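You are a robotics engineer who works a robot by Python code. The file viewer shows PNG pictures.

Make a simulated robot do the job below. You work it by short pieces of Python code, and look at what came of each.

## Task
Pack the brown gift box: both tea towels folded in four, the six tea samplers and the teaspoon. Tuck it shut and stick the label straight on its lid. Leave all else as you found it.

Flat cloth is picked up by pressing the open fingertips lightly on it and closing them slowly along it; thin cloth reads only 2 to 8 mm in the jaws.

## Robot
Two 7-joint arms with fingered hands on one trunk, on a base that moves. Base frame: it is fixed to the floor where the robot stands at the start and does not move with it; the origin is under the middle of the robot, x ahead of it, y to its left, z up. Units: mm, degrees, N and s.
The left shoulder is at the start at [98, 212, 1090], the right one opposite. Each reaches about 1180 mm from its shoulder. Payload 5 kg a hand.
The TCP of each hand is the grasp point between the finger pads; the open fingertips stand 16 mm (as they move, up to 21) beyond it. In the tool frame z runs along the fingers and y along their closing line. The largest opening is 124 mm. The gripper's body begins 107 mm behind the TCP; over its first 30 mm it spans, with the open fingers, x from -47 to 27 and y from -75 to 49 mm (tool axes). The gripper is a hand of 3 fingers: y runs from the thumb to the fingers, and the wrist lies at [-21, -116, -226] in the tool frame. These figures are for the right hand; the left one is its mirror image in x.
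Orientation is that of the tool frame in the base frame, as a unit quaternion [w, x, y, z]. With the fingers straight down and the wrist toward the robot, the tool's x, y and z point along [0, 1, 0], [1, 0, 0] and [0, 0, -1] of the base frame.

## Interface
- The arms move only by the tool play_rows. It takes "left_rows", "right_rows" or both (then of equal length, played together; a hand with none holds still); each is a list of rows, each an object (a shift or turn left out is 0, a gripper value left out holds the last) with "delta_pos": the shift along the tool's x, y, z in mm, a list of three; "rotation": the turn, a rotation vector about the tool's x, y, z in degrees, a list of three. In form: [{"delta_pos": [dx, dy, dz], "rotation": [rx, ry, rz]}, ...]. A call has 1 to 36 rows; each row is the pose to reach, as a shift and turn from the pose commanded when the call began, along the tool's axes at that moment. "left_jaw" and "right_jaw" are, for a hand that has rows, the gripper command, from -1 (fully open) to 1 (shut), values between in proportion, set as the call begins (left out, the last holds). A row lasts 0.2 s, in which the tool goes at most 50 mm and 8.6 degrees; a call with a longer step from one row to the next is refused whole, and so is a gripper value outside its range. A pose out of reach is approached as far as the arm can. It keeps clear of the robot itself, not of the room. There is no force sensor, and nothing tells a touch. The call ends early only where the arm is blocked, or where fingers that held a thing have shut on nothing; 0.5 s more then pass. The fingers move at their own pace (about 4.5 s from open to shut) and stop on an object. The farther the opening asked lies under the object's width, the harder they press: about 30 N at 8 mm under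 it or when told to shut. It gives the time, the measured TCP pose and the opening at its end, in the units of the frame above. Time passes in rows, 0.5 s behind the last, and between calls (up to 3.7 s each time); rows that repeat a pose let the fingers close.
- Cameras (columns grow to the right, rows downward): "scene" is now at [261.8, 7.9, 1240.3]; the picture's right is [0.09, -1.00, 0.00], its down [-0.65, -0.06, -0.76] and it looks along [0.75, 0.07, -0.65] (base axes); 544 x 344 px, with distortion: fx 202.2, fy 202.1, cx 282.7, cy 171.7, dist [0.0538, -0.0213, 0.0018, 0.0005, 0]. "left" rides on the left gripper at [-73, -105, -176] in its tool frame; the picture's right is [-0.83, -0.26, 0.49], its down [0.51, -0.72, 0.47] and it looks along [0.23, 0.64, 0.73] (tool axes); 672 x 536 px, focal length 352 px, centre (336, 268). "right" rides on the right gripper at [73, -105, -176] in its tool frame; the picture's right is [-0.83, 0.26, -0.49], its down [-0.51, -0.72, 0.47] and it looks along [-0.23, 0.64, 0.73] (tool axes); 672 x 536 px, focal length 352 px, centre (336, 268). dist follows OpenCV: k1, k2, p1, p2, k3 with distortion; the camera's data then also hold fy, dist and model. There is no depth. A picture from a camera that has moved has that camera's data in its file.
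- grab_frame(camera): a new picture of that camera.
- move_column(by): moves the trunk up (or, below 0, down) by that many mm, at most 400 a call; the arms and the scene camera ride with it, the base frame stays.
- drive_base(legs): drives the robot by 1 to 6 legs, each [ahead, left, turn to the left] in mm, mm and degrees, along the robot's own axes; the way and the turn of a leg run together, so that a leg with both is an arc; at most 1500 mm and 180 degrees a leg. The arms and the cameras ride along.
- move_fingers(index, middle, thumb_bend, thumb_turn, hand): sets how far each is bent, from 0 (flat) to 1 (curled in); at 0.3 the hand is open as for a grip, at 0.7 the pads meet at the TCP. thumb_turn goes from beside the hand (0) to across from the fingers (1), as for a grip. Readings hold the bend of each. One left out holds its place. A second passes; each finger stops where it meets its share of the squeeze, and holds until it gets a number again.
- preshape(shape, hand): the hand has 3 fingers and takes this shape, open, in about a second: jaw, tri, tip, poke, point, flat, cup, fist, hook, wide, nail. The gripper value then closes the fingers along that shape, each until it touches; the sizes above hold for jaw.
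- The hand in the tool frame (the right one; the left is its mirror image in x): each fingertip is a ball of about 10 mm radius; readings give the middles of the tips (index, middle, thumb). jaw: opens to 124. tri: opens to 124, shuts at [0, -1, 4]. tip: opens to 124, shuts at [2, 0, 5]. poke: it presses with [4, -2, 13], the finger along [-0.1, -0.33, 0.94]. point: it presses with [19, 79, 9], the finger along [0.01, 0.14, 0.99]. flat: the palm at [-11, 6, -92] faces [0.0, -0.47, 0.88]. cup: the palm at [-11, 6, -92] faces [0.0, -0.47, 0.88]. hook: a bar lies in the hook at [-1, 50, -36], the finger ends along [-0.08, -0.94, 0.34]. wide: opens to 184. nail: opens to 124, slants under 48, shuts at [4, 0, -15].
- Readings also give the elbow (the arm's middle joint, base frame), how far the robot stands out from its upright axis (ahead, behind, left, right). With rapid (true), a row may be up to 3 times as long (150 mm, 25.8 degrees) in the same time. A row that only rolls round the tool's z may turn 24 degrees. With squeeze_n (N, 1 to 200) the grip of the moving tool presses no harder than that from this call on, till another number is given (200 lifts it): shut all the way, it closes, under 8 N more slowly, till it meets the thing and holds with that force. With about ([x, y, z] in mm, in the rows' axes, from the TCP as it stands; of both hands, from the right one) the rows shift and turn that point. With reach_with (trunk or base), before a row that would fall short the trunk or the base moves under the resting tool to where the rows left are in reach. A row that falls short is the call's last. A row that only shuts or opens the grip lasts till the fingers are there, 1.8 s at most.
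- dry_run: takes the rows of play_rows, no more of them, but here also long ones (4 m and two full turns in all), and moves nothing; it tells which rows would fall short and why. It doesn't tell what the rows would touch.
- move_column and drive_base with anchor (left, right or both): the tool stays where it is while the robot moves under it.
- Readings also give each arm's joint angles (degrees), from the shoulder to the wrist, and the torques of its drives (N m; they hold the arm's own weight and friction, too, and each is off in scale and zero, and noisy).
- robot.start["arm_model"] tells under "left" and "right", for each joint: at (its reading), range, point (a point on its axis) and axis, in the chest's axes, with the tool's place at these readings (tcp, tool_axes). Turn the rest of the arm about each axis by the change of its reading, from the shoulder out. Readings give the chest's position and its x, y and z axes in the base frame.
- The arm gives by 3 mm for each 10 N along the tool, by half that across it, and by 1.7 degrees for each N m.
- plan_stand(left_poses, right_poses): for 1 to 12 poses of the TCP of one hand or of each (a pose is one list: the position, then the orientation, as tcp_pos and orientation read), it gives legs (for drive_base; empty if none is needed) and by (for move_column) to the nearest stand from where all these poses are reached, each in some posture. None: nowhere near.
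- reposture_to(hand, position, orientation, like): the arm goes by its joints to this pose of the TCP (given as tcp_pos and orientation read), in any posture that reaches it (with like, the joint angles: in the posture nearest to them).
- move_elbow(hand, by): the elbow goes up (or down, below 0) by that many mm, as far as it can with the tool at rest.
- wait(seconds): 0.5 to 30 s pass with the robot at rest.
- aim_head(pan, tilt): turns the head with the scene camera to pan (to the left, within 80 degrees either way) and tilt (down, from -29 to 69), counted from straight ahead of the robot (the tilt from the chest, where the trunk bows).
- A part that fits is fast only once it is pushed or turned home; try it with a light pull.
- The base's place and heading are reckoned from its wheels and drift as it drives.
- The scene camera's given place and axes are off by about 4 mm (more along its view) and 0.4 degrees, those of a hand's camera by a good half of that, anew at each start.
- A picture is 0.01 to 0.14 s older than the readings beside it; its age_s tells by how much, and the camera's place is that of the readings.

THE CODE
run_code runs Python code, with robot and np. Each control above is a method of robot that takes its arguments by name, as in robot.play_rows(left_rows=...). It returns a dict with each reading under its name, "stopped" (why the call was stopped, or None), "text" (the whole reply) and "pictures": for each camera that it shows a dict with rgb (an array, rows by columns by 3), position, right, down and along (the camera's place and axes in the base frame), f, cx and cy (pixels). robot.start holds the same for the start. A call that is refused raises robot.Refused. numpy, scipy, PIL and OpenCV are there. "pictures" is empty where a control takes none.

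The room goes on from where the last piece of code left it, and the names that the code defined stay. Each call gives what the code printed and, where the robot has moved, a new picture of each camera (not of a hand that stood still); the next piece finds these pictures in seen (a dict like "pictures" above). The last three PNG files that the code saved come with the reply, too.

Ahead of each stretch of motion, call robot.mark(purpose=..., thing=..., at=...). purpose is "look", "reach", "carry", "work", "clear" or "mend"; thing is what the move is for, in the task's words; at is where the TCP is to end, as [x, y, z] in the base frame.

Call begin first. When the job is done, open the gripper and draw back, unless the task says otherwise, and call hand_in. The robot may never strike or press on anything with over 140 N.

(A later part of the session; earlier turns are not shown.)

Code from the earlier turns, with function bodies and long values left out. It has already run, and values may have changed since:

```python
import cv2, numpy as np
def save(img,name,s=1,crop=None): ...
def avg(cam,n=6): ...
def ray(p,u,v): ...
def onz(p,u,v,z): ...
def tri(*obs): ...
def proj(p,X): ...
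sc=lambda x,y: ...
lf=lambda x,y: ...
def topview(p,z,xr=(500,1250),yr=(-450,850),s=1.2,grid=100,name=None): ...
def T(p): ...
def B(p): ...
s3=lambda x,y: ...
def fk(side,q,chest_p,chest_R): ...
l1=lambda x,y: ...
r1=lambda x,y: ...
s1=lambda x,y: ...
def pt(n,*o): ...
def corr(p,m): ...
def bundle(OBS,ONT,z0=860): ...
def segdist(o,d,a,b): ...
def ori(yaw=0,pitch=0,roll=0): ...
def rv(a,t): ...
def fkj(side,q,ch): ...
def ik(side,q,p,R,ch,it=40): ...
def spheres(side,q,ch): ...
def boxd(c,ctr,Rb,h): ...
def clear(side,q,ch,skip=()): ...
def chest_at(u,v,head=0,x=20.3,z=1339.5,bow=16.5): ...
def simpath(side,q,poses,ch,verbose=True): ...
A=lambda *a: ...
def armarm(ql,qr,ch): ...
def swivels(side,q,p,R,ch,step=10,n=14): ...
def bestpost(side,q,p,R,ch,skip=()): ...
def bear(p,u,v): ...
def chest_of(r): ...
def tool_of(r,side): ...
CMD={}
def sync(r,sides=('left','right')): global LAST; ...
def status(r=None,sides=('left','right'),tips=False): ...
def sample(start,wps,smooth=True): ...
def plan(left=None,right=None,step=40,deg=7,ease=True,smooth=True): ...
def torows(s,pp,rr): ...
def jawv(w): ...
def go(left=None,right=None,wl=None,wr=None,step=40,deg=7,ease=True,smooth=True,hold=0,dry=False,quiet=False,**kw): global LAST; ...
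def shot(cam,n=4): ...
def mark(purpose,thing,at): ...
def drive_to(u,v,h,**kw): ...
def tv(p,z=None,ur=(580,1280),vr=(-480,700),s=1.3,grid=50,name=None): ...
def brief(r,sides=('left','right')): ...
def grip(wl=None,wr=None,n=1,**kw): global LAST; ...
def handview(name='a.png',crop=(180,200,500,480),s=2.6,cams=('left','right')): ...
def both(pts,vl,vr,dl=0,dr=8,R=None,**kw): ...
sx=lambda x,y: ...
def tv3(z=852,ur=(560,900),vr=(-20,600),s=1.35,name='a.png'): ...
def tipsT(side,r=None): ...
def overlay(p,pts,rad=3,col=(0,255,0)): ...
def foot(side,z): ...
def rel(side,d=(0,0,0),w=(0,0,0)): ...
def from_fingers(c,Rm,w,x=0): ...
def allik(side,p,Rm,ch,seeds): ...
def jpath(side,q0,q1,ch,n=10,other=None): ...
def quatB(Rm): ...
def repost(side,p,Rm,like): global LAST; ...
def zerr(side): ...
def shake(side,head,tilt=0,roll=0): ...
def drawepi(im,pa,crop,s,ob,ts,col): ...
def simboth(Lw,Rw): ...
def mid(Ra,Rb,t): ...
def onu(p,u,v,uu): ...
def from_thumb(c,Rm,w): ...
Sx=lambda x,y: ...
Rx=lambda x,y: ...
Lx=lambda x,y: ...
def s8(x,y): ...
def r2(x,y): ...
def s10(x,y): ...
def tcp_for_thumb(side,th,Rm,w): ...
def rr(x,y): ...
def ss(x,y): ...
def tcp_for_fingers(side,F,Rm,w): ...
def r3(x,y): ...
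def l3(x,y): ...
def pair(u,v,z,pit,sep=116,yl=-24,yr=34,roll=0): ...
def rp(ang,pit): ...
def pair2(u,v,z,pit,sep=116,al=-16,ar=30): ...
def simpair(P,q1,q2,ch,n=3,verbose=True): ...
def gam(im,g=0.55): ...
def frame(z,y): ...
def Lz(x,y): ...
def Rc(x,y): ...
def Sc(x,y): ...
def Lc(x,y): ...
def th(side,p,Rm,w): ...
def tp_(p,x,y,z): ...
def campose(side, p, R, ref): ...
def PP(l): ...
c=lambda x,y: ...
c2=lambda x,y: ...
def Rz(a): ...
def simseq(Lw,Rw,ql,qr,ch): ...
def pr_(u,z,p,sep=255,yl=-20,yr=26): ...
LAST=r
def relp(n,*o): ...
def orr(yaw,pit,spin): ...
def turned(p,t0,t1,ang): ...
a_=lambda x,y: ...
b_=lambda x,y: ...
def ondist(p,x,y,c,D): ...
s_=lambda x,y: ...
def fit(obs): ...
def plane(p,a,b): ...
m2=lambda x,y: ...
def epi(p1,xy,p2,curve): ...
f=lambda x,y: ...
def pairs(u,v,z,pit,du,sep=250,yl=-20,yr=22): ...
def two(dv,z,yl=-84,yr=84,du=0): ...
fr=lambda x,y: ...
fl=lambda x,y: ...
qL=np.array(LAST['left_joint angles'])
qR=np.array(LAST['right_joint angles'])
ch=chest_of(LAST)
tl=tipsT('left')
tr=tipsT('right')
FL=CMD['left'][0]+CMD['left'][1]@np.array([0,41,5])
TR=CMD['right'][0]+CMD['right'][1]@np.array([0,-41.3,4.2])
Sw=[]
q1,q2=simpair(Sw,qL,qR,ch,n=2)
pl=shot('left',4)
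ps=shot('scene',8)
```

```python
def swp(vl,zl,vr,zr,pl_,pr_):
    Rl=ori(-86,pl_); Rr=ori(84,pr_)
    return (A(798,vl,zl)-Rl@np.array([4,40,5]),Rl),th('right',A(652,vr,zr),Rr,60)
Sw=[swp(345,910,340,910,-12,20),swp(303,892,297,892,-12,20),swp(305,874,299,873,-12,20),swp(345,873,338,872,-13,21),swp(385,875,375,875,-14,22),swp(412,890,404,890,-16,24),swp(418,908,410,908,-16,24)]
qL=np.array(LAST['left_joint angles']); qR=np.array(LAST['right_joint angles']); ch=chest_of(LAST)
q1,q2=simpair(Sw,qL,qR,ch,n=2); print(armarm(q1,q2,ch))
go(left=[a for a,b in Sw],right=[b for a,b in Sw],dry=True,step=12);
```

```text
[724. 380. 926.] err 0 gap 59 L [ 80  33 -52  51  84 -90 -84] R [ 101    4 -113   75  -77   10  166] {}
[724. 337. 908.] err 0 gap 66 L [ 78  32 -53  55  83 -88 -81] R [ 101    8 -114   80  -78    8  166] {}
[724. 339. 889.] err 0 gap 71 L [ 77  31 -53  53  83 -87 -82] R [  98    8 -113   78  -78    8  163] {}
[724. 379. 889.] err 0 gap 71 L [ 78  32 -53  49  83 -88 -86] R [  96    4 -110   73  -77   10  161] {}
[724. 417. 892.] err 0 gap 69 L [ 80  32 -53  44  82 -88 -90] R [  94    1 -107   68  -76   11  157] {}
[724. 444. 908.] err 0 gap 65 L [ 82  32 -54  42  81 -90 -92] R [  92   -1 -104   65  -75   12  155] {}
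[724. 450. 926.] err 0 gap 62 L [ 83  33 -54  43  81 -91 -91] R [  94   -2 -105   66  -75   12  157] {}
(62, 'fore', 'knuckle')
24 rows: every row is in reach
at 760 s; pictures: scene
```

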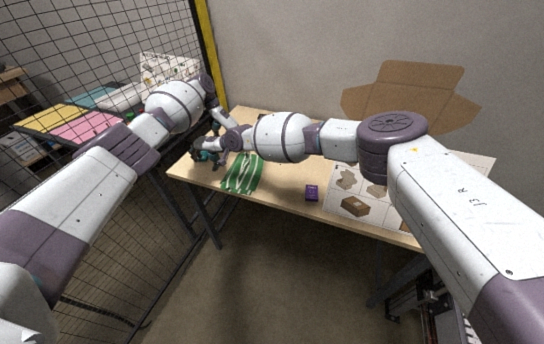

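```python
mark('mend','green tea towel',Sw[2][1][0])
r=go(left=[a for a,b in Sw[:3]],right=[b for a,b in Sw[:3]],step=18,deg=4)
pl=shot('left',2); pr=shot('right',2)
save(gam(pl['rgb'],0.7),'l.png',2,(230,120,672,536)); save(gam(pr['rgb'],0.7),'r.png',2,(150,180,600,536))
```

```text
t 762.2 stopped None base [33.2, -71.4, 20.5] chest [  39.   -76.  1340.6]
left tcp [791.1 342.9 887.4] err [-0.2  0.1  0.2] [ 0.2 -0.   0.2] w 58.1 elb [ 364.4  416.5 1147.2] q [ 77.  31. -53.  53.  83. -87. -82.] {'disp': (194, 'knuckle'), 'fence': (224, 'elbow'), 'sign': (326, 'knuckle')}
right tcp [654.9 336.8 891.1] err [-1.   0.6  0. ] [ 0.3 -0.1  0.1] w 59.5 elb [ 560.7 -243.7 1245.1] q [  97.    8. -111.   78.  -80.    9.  164.] {'sign': (71, 'fore'), 'bfront': (230, 'fore'), 'bleft': (230, 'fore')}
at 762 s; pictures: scene, right, left, l.png, r.png
```

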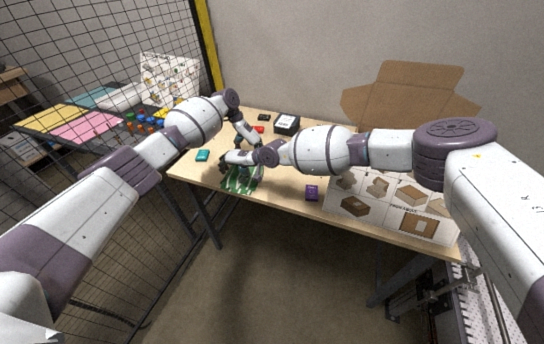

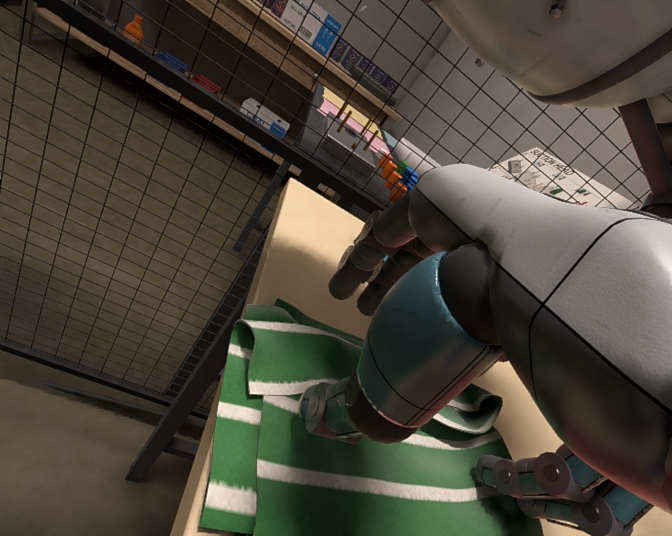

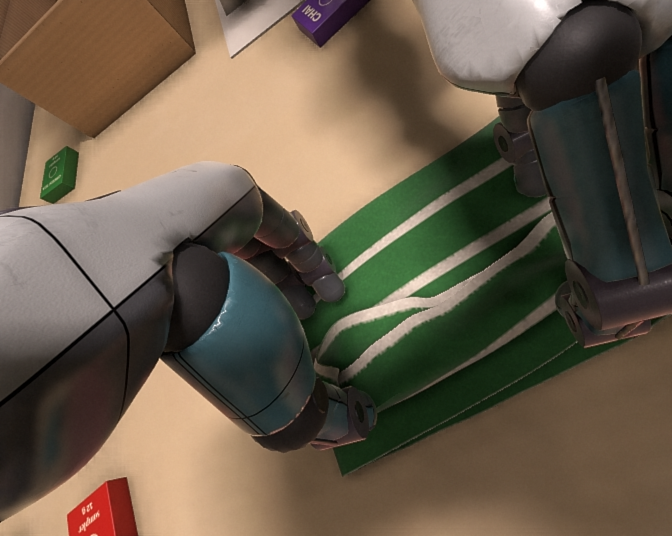

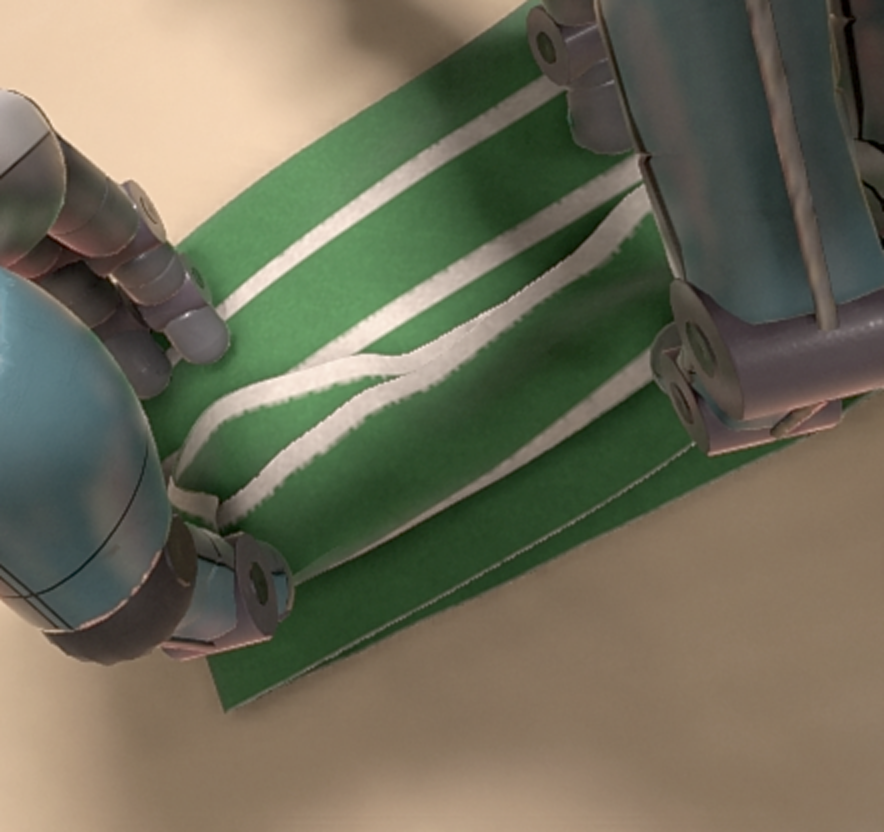

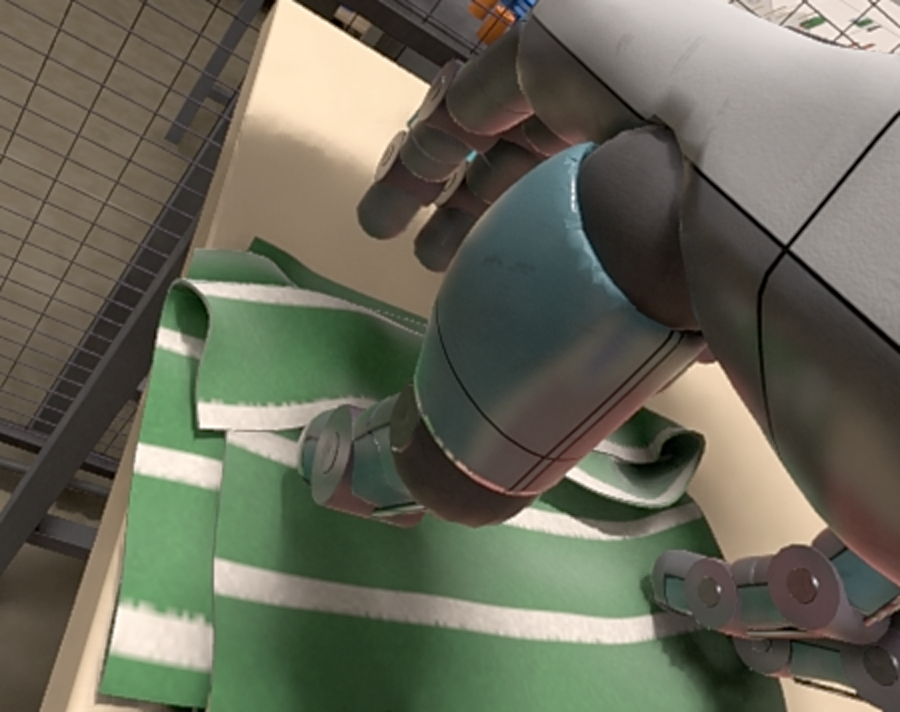

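```python
def linetri(pa,xy,pb,poly,zs=np.arange(850,905,0.5)):
    poly=np.array(poly,float); best=None
    for z in zs:
        X=onz(pa,*xy,z); q=np.array(proj(pb,X[None]))[0][:2]
        d=min(np.linalg.norm(q-(a+(b-a)*np.clip((q-a)@(b-a)/((b-a)@(b-a)),0,1))) for a,b in zip(poly[:-1],poly[1:]))
        if best is None or d<best[0]: best=(round(d,2),np.round(T(X),1))
    return best
s5r=[fr(*p) for p in [(215,575),(330,595),(450,613),(580,628),(680,627)]]
for p in [(550,90),(450,152),(340,225),(240,297)]: print('s5',linetri(pl,fl(*p),pr,s5r))
s6r=[fr(*p) for p in [(228,438),(300,455),(510,512),(600,527),(690,515)]]
for p in [(630,172),(450,278),(340,345)]: print('s6',linetri(pl,fl(*p),pr,s6r))
e_r=[fr(*p) for p in [(200,415),(300,415),(360,405)]]
for p in [(635,205),(600,245)]: print('edge',linetri(pl,fl(*p),pr,e_r))
e_r=[fr(*p) for p in [(570,468),(620,495),(670,500),(697,470),(700,438)]]
for p in [(300,385),(230,410),(190,450)]: print('edge in',linetri(pl,fl(*p),pr,e_r))
print(tipsT('left'),tipsT('right'))
```

```text
s5 (np.float64(0.09), array([649.6, 270.3, 855.5]))
s5 (np.float64(0.25), array([686.1, 274.1, 857. ]))
s5 (np.float64(0.04), array([729.6, 279.9, 858. ]))
s5 (np.float64(0.27), array([772.4, 287.8, 859.5]))
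s6 (np.float64(0.21), array([644.6, 308.3, 854. ]))
s6 (np.float64(0.27), array([705.6, 314.1, 854.5]))
s6 (np.float64(0.02), array([746.9, 319.1, 855.5]))
edge (np.float64(0.01), array([650.6, 320.7, 860. ]))
edge (np.float64(0.15), array([664.9, 327.9, 862. ]))
edge in (np.float64(0.28), array([761.4, 330.6, 870. ]))
edge in (np.float64(0.32), array([784.8, 329.7, 874. ]))
edge in (np.float64(0.15), array([803. , 335.5, 872. ]))
[[786.1 304.9 873.9]
 [809.6 305.4 874.4]
 [787.5 383.6 892.3]] [[649.9 376.5 900.8]
 [674.7 374.4 900.1]
 [651.2 299.5 874. ]]
at 762 s; pictures: none, as the robot has not moved
```

```python
Sw2=[swp(312,870,304,868,-12,20),swp(348,869.5,340,868,-13,21),swp(385,872,374,872,-14,22),swp(412,886,402,886,-16,24),swp(420,906,410,906,-16,24)]
r=go(left=[a for a,b in Sw2],right=[b for a,b in Sw2],step=10,deg=4)
pl=shot('left',2); pr=shot('right',2); ps=shot('scene',3)
save(gam(pl['rgb'],0.6),'l.png',3,(250,30,620,360)); save(ps['rgb'],'s.png',6,(190,110,330,220))
```

```text
t 765.7 stopped None base [33.2, -71.4, 20.5] chest [  39.2  -76.1 1339.8]
left tcp [790.8 456.1 921.4] err [-0.6 -0.6 -0.4] [-0.1  0.1  0.1] w 58.1 elb [ 373.2  430.1 1189.1] q [ 83.  33. -55.  42.  82. -91. -92.] {'fence': (161, 'fore'), 'disp': (226, 'knuckle'), 'sign': (430, 'knuckle')}
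right tcp [654.4 445.9 926.6] err [-1.3  0.1 -0. ] [-0.2  0.1 -0.2] w 59.7 elb [ 541.2 -159.  1220.1] q [  94.   -2. -104.   66.  -79.   13.  160.] {'sign': (118, 'fore'), 'fence': (259, 'knuckle'), 'bfront': (273, 'fore')}
at 766 s; pictures: scene, right, left, l.png, s.png
```

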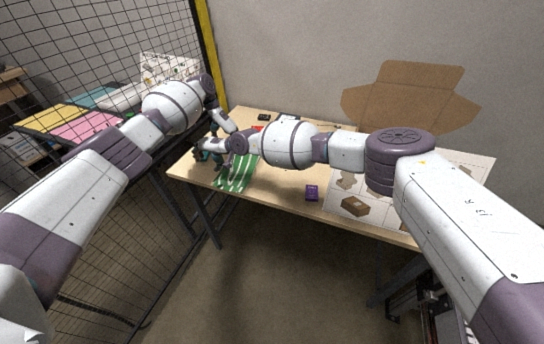

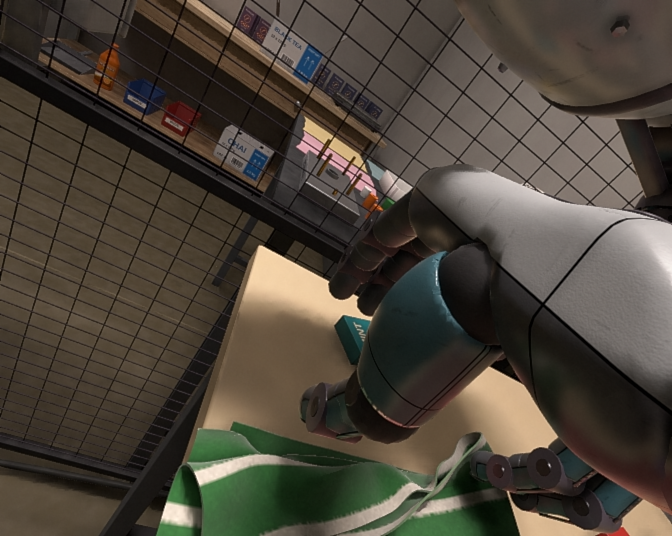

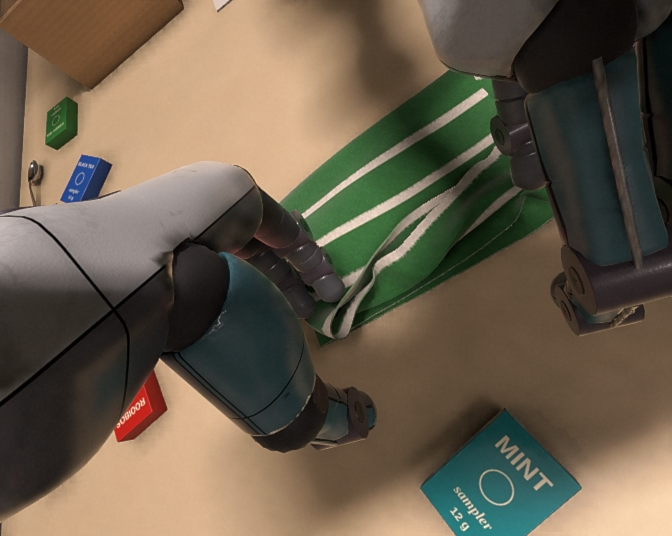

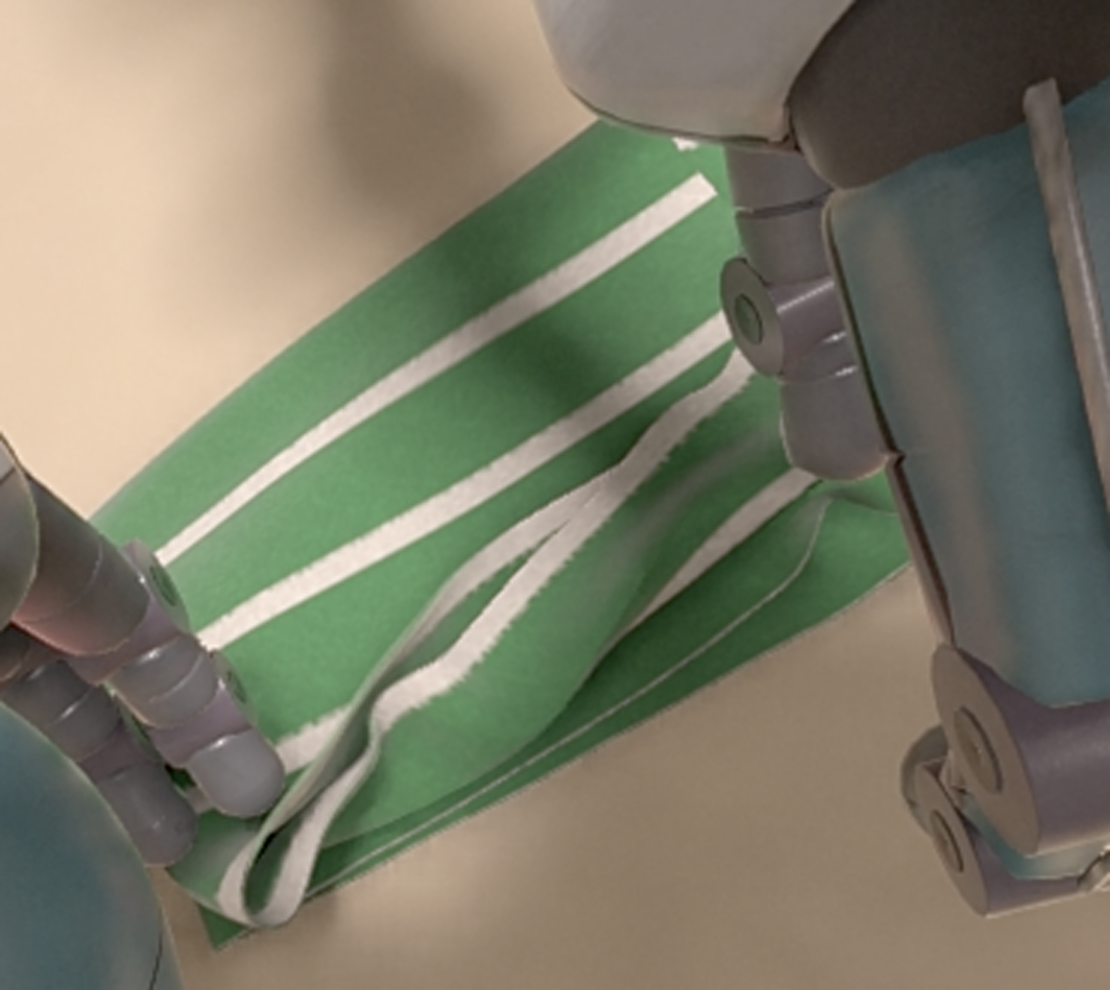

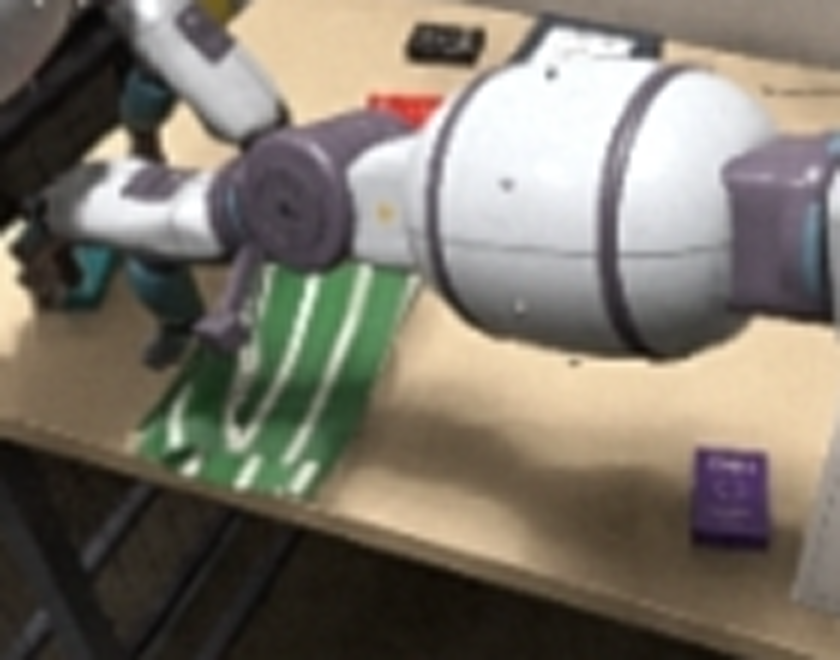

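```python
pl=shot('left',4); pr=shot('right',4)
save(gam(pr['rgb'],0.6),'r.png',3,(150,390,560,536)); tv(pl,857,(580,880),(240,480),3.2,20,'t.png'); print(tipsT('left'),tipsT('right'))
```

```text
[[785.6 419.1 905.5]
 [809.  419.5 905.8]
 [787.3 496.4 929. ]] [[649.6 484.9 938.7]
 [674.4 482.8 937.9]
 [650.7 409.7 907.3]]
at 766 s; pictures: r.png, t.png
```

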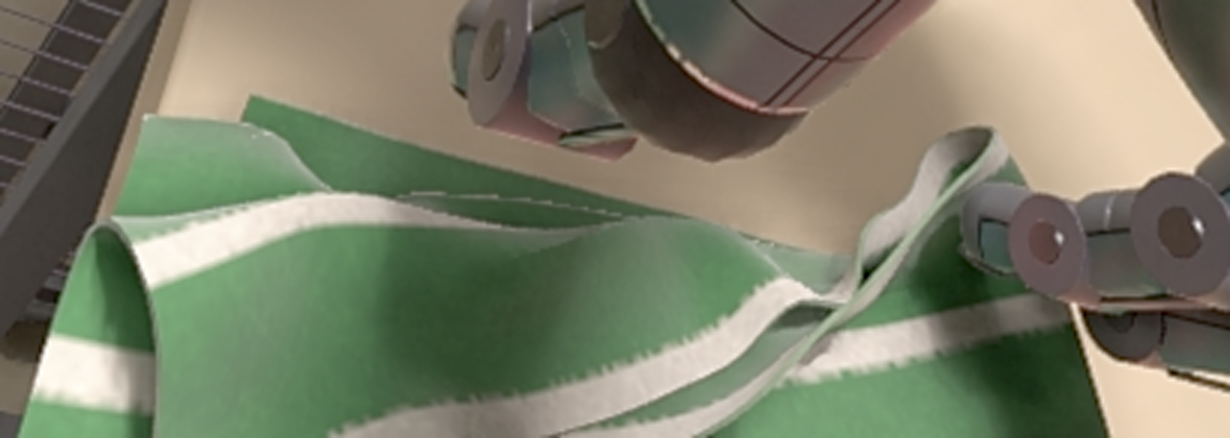

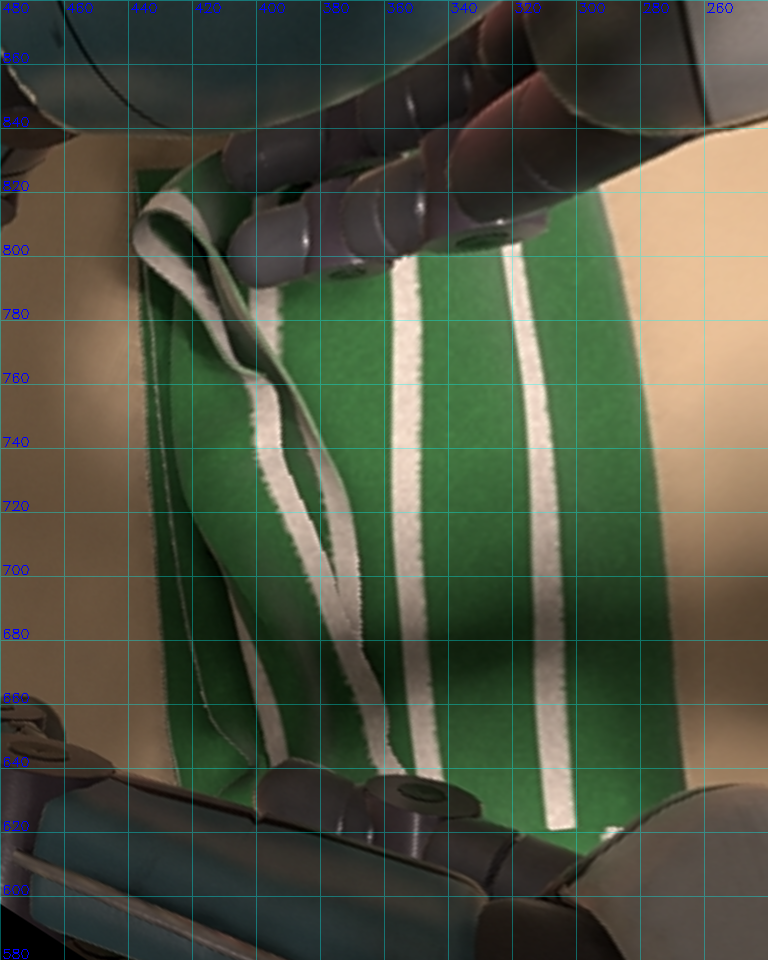

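```python
fr=lambda x,y:(150+(x+.5)/3-.5,390+(y+.5)/3-.5); fl=lambda x,y:(250+(x+.5)/3-.5,30+(y+.5)/3-.5)
outer=[fr(*p) for p in [(340,437),(450,420),(580,402),(680,365),(760,312),(795,290),(845,295),(865,240),(915,190),(950,135)]]
inner=[fr(*p) for p in [(640,432),(720,415),(790,365),(850,305),(910,240),(1000,160)]]
for p in [(690,410),(640,460),(590,520),(530,585),(470,660),(385,715),(340,790),(290,900)]: print('outer',linetri(pl,fl(*p),pr,outer))
for p in [(560,500),(500,540),(450,585),(410,650),(360,720),(290,810)]: print('inner',linetri(pl,fl(*p),pr,inner))
loop=[fr(*p) for p in [(140,265),(250,225),(330,210),(420,215),(520,240)]]
for p in [(800,480),(740,530),(690,575)]: print('s7 loop',linetri(pl,fl(*p),pr,loop))
```

```text
outer (np.float64(0.39), array([656.9, 366.3, 863.5]))
outer (np.float64(0.18), array([672.7, 371.5, 862.5]))
outer (np.float64(0.0), array([689.6, 377.6, 858. ]))
outer (np.float64(0.08), array([710.2, 385.6, 857. ]))
outer (np.float64(0.1), array([732.4, 396.5, 856.5]))
outer (np.float64(0.15), array([755.7, 406.6, 874.5]))
outer (np.float64(0.04), array([771.8, 421.4, 881.5]))
outer (np.float64(0.0), array([795.7, 438.7, 874. ]))
inner (np.float64(15.98), array([694.5, 374.4, 869.5]))
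inner (np.float64(0.35), array([711.7, 375.1, 867. ]))
inner (np.float64(0.13), array([727.8, 380.9, 869.5]))
inner (np.float64(0.16), array([744.2, 390.8, 867. ]))
inner (np.float64(0.02), array([762.2, 404.2, 873. ]))
inner (np.float64(0.09), array([783.4, 422.6, 888. ]))
s7 loop (np.float64(0.1), array([646.6, 398.2, 867.5]))
s7 loop (np.float64(0.4), array([662.7, 401.7, 865.5]))
s7 loop (np.float64(0.01), array([676.6, 404.9, 862. ]))
at 766 s; pictures: none, as the robot has not moved
```

```python
Rl=ori(-80,0); pin=A(792,352,867.5)
def tR(u,v,z,p): return th('right',A(u,v,z),ori(84,p),60)
Lw=[(A(795,400,915),ori(-84,-8)),(pin+A(0,0,20),Rl),(pin,Rl)]
Rw=[tR(650,375,900,24),tR(648,345,890,24),tR(648,343,872,24)]
Rw2=[tR(648,385,871,26),tR(648,425,872,29),tR(648,445,890,31)]
qL=np.array(LAST['left_joint angles']); qR=np.array(LAST['right_joint angles']); ch=chest_of(LAST)
q1,q2=simpair(list(zip(Lw+[Lw[-1]]*3,Rw+Rw2)),qL,qR,ch,n=2); print(armarm(q1,q2,ch))
```

```text
[724. 405. 918.] err 0 gap 60 L [ 80  32 -51  46  87 -89 -88] R [  95    2 -106   71  -80   11  162] {}
[722. 366. 899.] err 0 gap 46 L [ 75  32 -47  49  91 -85 -84] R [  95    6 -108   75  -82    9  164] {}
[722. 365. 880.] err 0 gap 47 L [ 74  31 -47  47  91 -84 -86] R [  93    6 -106   74  -81    9  161] {}
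[722. 386. 880.] err 0 gap 27 L [ 74  31 -47  47  91 -84 -86] R [  89    2 -101   68  -79   11  154] {}
[722. 405. 882.] err 0 gap 14 L [ 74  31 -47  47  91 -84 -86] R [ 84  -2 -94  62 -76  13 145] {}
[722. 415. 891.] err 0 gap -6 L [ 74  31 -47  47  91 -84 -86] R [ 84  -3 -92  61 -75  13 143] {}
(-6, 'fore', 'knuckle')
at 766 s; pictures: none, as the robot has not moved
```

```python
Rl=ori(-88,-14)
def fL(u,v,z,Rl=Rl,w=58): return (A(u,v,z)-Rl@np.array([4,w/2+11,5]),Rl)
def tR(u,v,z,p,w=14): return th('right',A(u,v,z),ori(84,p),w)
Lw=[fL(798,372,903),fL(798,345,885),fL(798,343,863.5)]
Rw=[tR(650,375,900,25,36),tR(648,345,890,27),tR(648,343,872,28)]
Rw2=[tR(648,385,871,30),tR(648,425,872,33),tR(648,442,888,35)]
q1,q2=simpair(list(zip(Lw+[Lw[-1]]*3,Rw+Rw2)),qL,qR,ch,n=2); print(armarm(q1,q2,ch))
```

```text
[723. 405. 917.] err 0 gap 68 L [ 81  32 -54  47  83 -90 -89] R [  94    4 -106   73  -81    9  162] {}
[721. 371. 901.] err 0 gap 78 L [ 80  32 -54  50  83 -89 -87] R [  92    9 -105   78  -81    7  160] {'sign': (65, 'rfore')}
[721. 369. 881.] err 0 gap 82 L [ 79  31 -55  48  82 -87 -88] R [  88   10 -101   77  -80    8  153] {'table': (62, 'rthumb'), 'sign': (54, 'rfore')}
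[721. 390. 881.] err 0 gap 68 L [ 79  31 -55  48  82 -87 -88] R [ 83   6 -96  71 -78  10 146] {'table': (59, 'rthumb'), 'sign': (56, 'rfore')}
[721. 409. 882.] err 0 gap 58 L [ 79  31 -55  48  82 -87 -88] R [ 78   2 -88  65 -75  13 137] {'table': (56, 'rthumb'), 'sign': (66, 'rfore')}
[721. 417. 890.] err 0 gap 41 L [ 79  31 -55  48  82 -87 -88] R [ 77   0 -86  64 -74  13 134] {'table': (62, 'rthumb')}
(41, 'fore', 'knuckle')
at 766 s; pictures: none, as the robot has not moved
```

```python
Rw=[tR(650,375,900,24,36),tR(648,346,890,24),tR(648,344,872,24)]
Rw2=[tR(648,385,871,26),tR(648,425,872,29),tR(648,440,886,31)]
mark('mend','green tea towel',Rw2[-1][0])
r=go(left=Lw,right=Rw,wr=14,step=14,deg=4)
print(tipsT('left'),tipsT('right'))
r=go(right=Rw2,step=9,deg=4)
pl=shot('left',2); pr=shot('right',2); ps=shot('scene',3)
save(gam(pl['rgb'],0.6),'l.png',2.6,(280,100,672,480)); save(ps['rgb'],'s.png',6,(190,110,330,220))
```

```text
t 768.3 stopped None base [33.2, -71.4, 20.5] chest [  37.9  -76.3 1340.7]
left tcp [791.8 380.3 879.2] err [-0.9 -0.2  1.2] [-0.1 -0.1  0. ] w 57.8 elb [ 369.7  413.7 1155. ] q [ 78.  31. -54.  48.  82. -88. -88.] {'disp': (197, 'knuckle'), 'fence': (210, 'fore'), 'sign': (362, 'knuckle')}
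right tcp [648.4 358.7 883.4] err [-1.1 -0.2  0.1] [ 0.  -0.   0.1] w 14.4 elb [ 554.9 -232.4 1223.9] q [  94.    7. -110.   76.  -73.    6.  155.] {'sign': (69, 'fore'), 'bfront': (228, 'fore'), 'bleft': (228, 'fore')}
[[784.8 343.4 864.6]
 [808.9 342.3 865.4]
 [789.8 420.9 885.3]] [[641.  377.1 885.8]
 [665.3 374.2 886.1]
 [647.2 343.4 873. ]]
t 771.4 stopped None base [33.2, -71.4, 20.5] chest [  38.   -76.  1340.7]
right tcp [648.1 452.9 899.3] err [-1.3 -0.6  0.3] [-0.1 -0.1  0.1] w 14.6 elb [ 521.6 -170.3 1156.2] q [ 85.  -1. -97.  64. -68.  10. 139.] {'sign': (96, 'fore'), 'bfront': (253, 'fore'), 'bleft': (253, 'fore')}
at 771 s; pictures: scene, right, left, l.png, s.png
```

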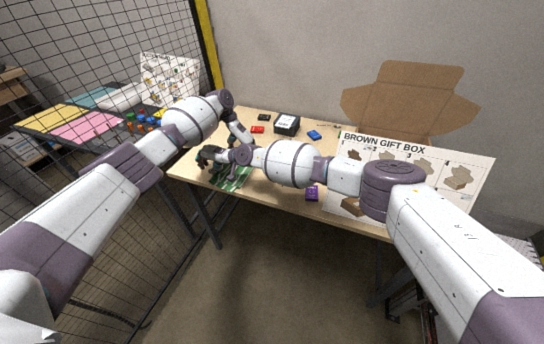

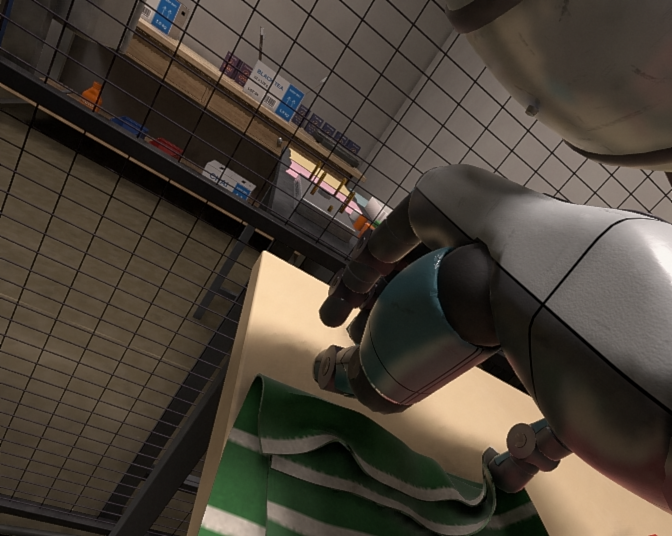

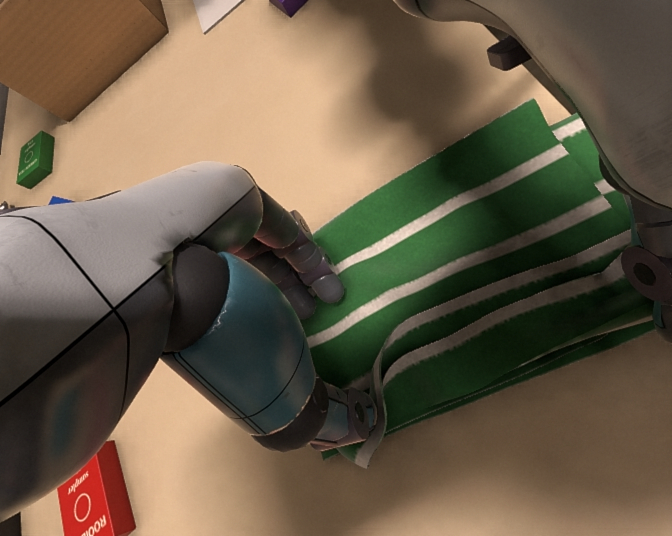

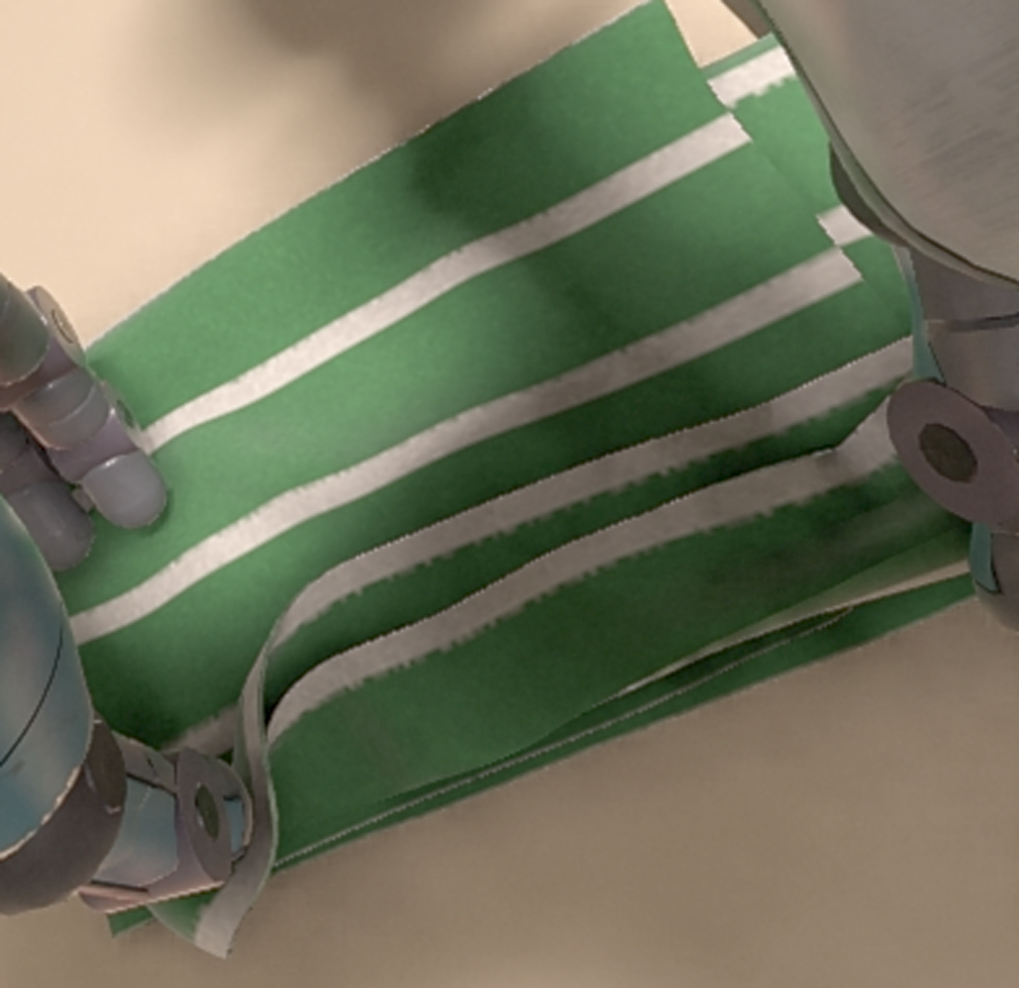

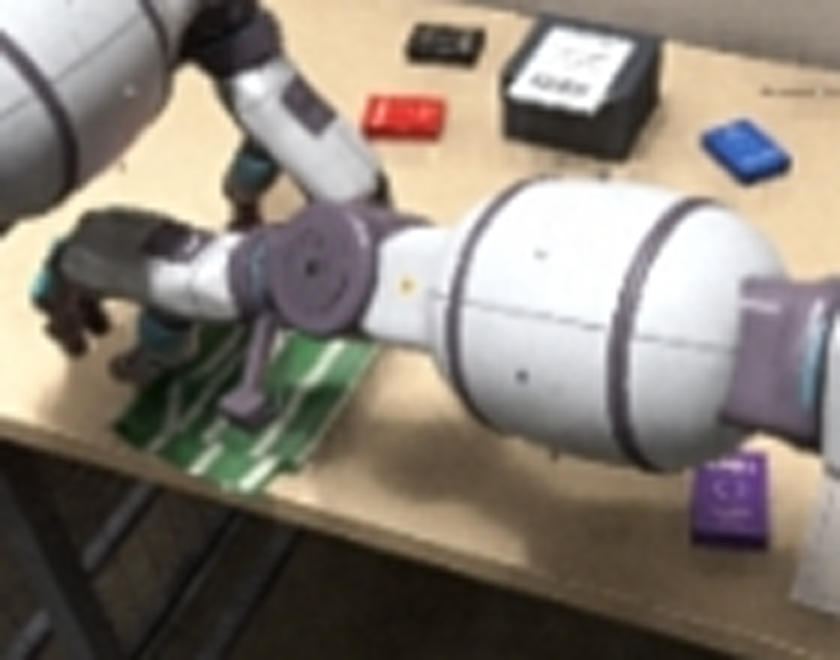

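```python
pl=shot('left',4); pr=shot('right',4)
save(gam(pr['rgb'],0.5),'r.png',3.2,(190,350,560,536)); q_=dict(pl); q_['rgb']=gam(pl['rgb'],0.55); tv(q_,857,(580,880),(240,500),3.2,20,'t.png'); print(tipsT('left'),tipsT('right'))
```

```text
[[784.4 343.6 864.3]
 [807.3 343.2 863.7]
 [789.5 421.1 885. ]] [[640.6 470.9 903.8]
 [664.9 467.9 904. ]
 [647.  438.9 887.2]]
at 771 s; pictures: r.png, t.png
```

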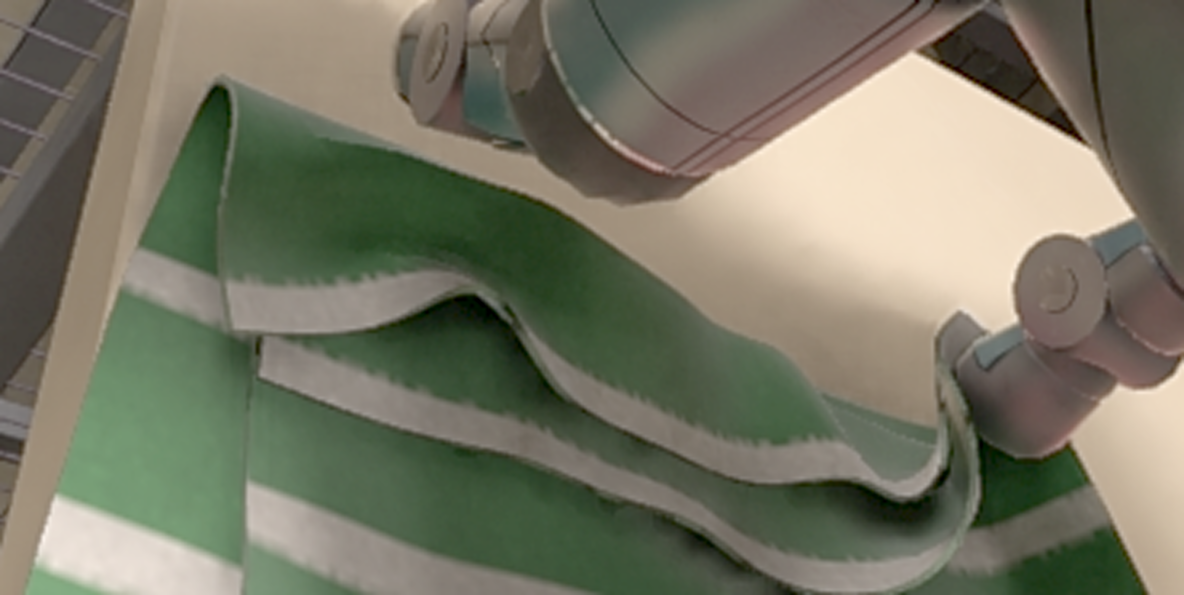

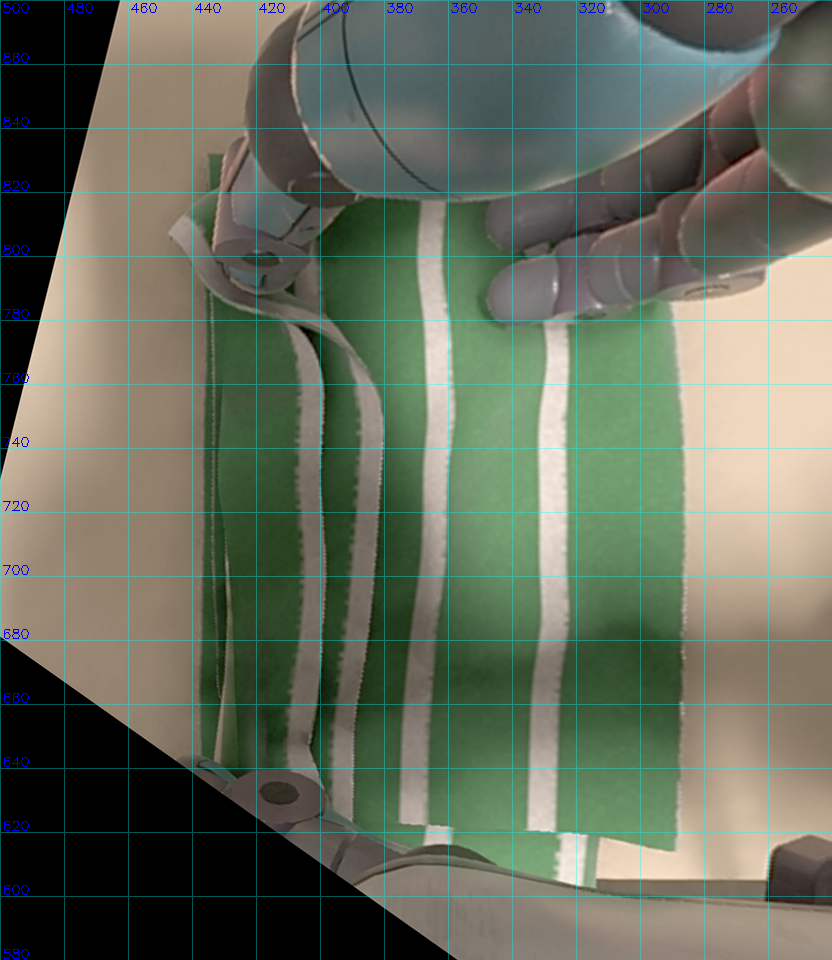

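```python
fr=lambda x,y:(190+(x+.5)/3.2-.5,350+(y+.5)/3.2-.5)
for n,(x,y,z) in dict(L3_sA=(128,268,856),L3_sB=(48,520,856),loop=(222,80,866),L3corner=(232,331,862),L4corner=(260,376,859),L4s6=(248,510,857),arch=(470,292,872),tableedge=(140,150,850)).items(): print(n,tp_(pr,*fr(x,y),z))
ps=shot('scene',8); tv(ps,857,(580,880),(240,500),3.2,20,'t.png');
```

```text
L3_sA [605. 401. 856.]
L3_sB [601. 364. 856.]
loop [612. 436. 866.]
L3corner [620. 391. 862.]
L4corner [627. 388. 859.]
L4s6 [627. 371. 857.]
arch [657. 404. 872.]
tableedge [605. 430. 850.]
at 771 s; pictures: t.png
```

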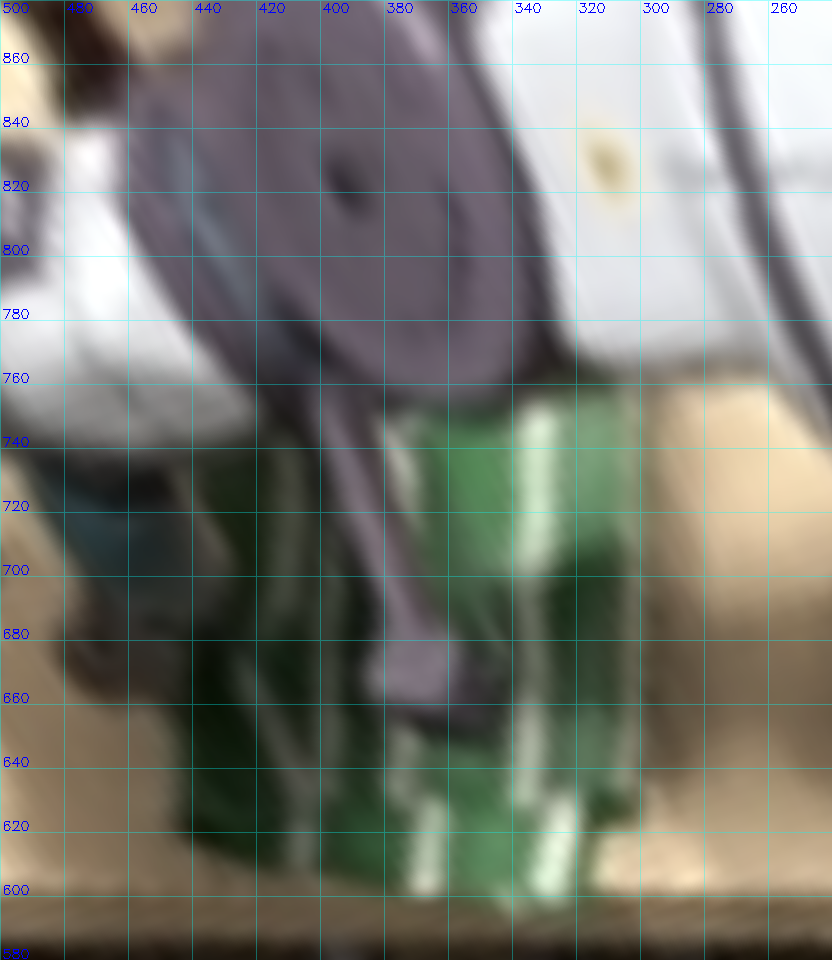

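```python
def iL(u,v,z,yaw,pit,w):
    Rm=ori(yaw,pit); return (A(u,v,z)-Rm@np.array([-8,w/2+10.5,5]),Rm)
Lw=[iL(786,350,876,-86,-22,70),iL(786,372,878,-72,-22,84),iL(780,392,875,-58,-20,84)]
Rw=PP([(630,400,925,82,33),(590,320,930,70,42),(555,255,925,58,52)])
Lw2=[iL(755,407,873,-55,-20,84),iL(700,413,873,-55,-20,84),iL(615,419,873,-55,-20,84),iL(598,428,895,-55,-20,84)]
qL=np.array(LAST['left_joint angles']); qR=np.array(LAST['right_joint angles']); ch=chest_of(LAST)
q1,q2=simpair(list(zip(Lw+Lw2,Rw+[Rw[-1]]*4)),qL,qR,ch,n=2); print(armarm(q1,q2,ch))
pr=shot('right',1)
```

```text
[711. 395. 911.] err 0 gap 42 L [ 80  32 -57  53  76 -88 -81] R [  99    4 -116   79  -65   -8  153] {}
[685. 369. 916.] err 0 gap 77 L [ 79  35 -55  55  75 -86 -69] R [ 109    6 -134   99  -44  -44  145] {}
[658. 346. 911.] err 0 gap 165 L [ 75  39 -52  59  75 -82 -56] R [ 102   10 -136  109  -43  -68  135] {}
[645. 353. 910.] err 0 gap 215 L [ 73  43 -52  65  76 -81 -52] R [ 102   10 -136  109  -43  -68  135] {}
[617. 356. 910.] err 0 gap 206 L [ 68  50 -50  76  78 -80 -48] R [ 102   10 -136  109  -43  -68  135] {}
[575. 359. 910.] err 0 gap 173 L [ 60  60 -48  90  81 -77 -44] R [ 102   10 -136  109  -43  -68  135] {}
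[566. 363. 921.] err 0 gap 172 L [ 60  63 -47  93  82 -78 -43] R [ 102   10 -136  109  -43  -68  135] {'fence': (66, 'lelbow')}
(173, 'knuckle', 'knuckle')
(name='a.png', crop=(180, 200, 500, 480), s=2.6, cams=('left', 'right'))
at 771 s; pictures: none, as the robot has not moved
```

```python
Rw=PP([(632,405,925,80,32),(600,300,950,56,34),(585,200,955,28,34)])
q1,q2=simpair(list(zip(Lw+Lw2,Rw+[Rw[-1]]*4)),qL,qR,ch,n=2)
mark('mend','green tea towel',Lw[-1][0])
r=go(left=Lw,right=Rw,wl=84,step=30,deg=6)
pl=shot('left',2); pr=shot('right',2)
save(gam(pl['rgb'],0.6),'l.png',2.4,(260,140,672,536)); save(gam(pr['rgb'],0.7),'r.png',4,(60,150,340,400)); print(tipsT('left'))
```

```text
[712. 398. 911.] err 0 gap 41 L [ 80  32 -57  53  76 -88 -81] R [ 105    0 -125   79  -59  -15  157] {}
[690. 359. 926.] err 0 gap 68 L [ 79  35 -55  55  75 -86 -69] R [ 120   -3 -141  105  -16  -53  143] {}
[673. 318. 926.] err 0 gap 162 L [ 75  39 -52  59  75 -82 -56] R [ 120   -2 -139  118    8  -83  140] {}
[660. 325. 925.] err 0 gap 214 L [ 73  43 -52  65  76 -81 -52] R [ 120   -2 -139  118    8  -83  140] {}
[632. 328. 925.] err 0 gap 209 L [ 68  50 -50  76  78 -80 -48] R [ 120   -2 -139  118    8  -83  140] {}
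[590. 331. 925.] err 0 gap 194 L [ 60  60 -48  90  81 -77 -44] R [ 120   -2 -139  118    8  -83  140] {}
[581. 336. 936.] err 0 gap 194 L [ 60  63 -47  93  82 -78 -43] R [ 120   -2 -139  118    8  -83  140] {'fence': (66, 'lelbow')}
t 774.4 stopped None base [33.2, -71.4, 20.5] chest [  37.7  -75.7 1341.1]
left tcp [760.7 436.6 898.4] err [-0.8 -0.   0.7] [ 0.2 -0.   0.1] w 85.0 elb [ 319.8  468.5 1158. ] q [ 76.  39. -54.  60.  76. -81. -55.] {'fence': (166, 'fore'), 'disp': (221, 'knuckle'), 'sign': (417, 'knuckle')}
right tcp [583.5 199.1 954.9] err [-1.5 -0.9 -0.1] [ 0.3 -0.   0.1] w 14.6 elb [ 561.8 -298.9 1246.1] q [  97.   15. -117.  118.   -5.  -84.  110.] {'sign': (171, 'elbow'), 'bfront': (329, 'elbow'), 'bright': (339, 'elbow')}
[[779.  392.5 875.9]
 [799.7 405.3 876.5]
 [733.5 479.6 913. ]]
at 774 s; pictures: scene, right, left, l.png, r.png
```

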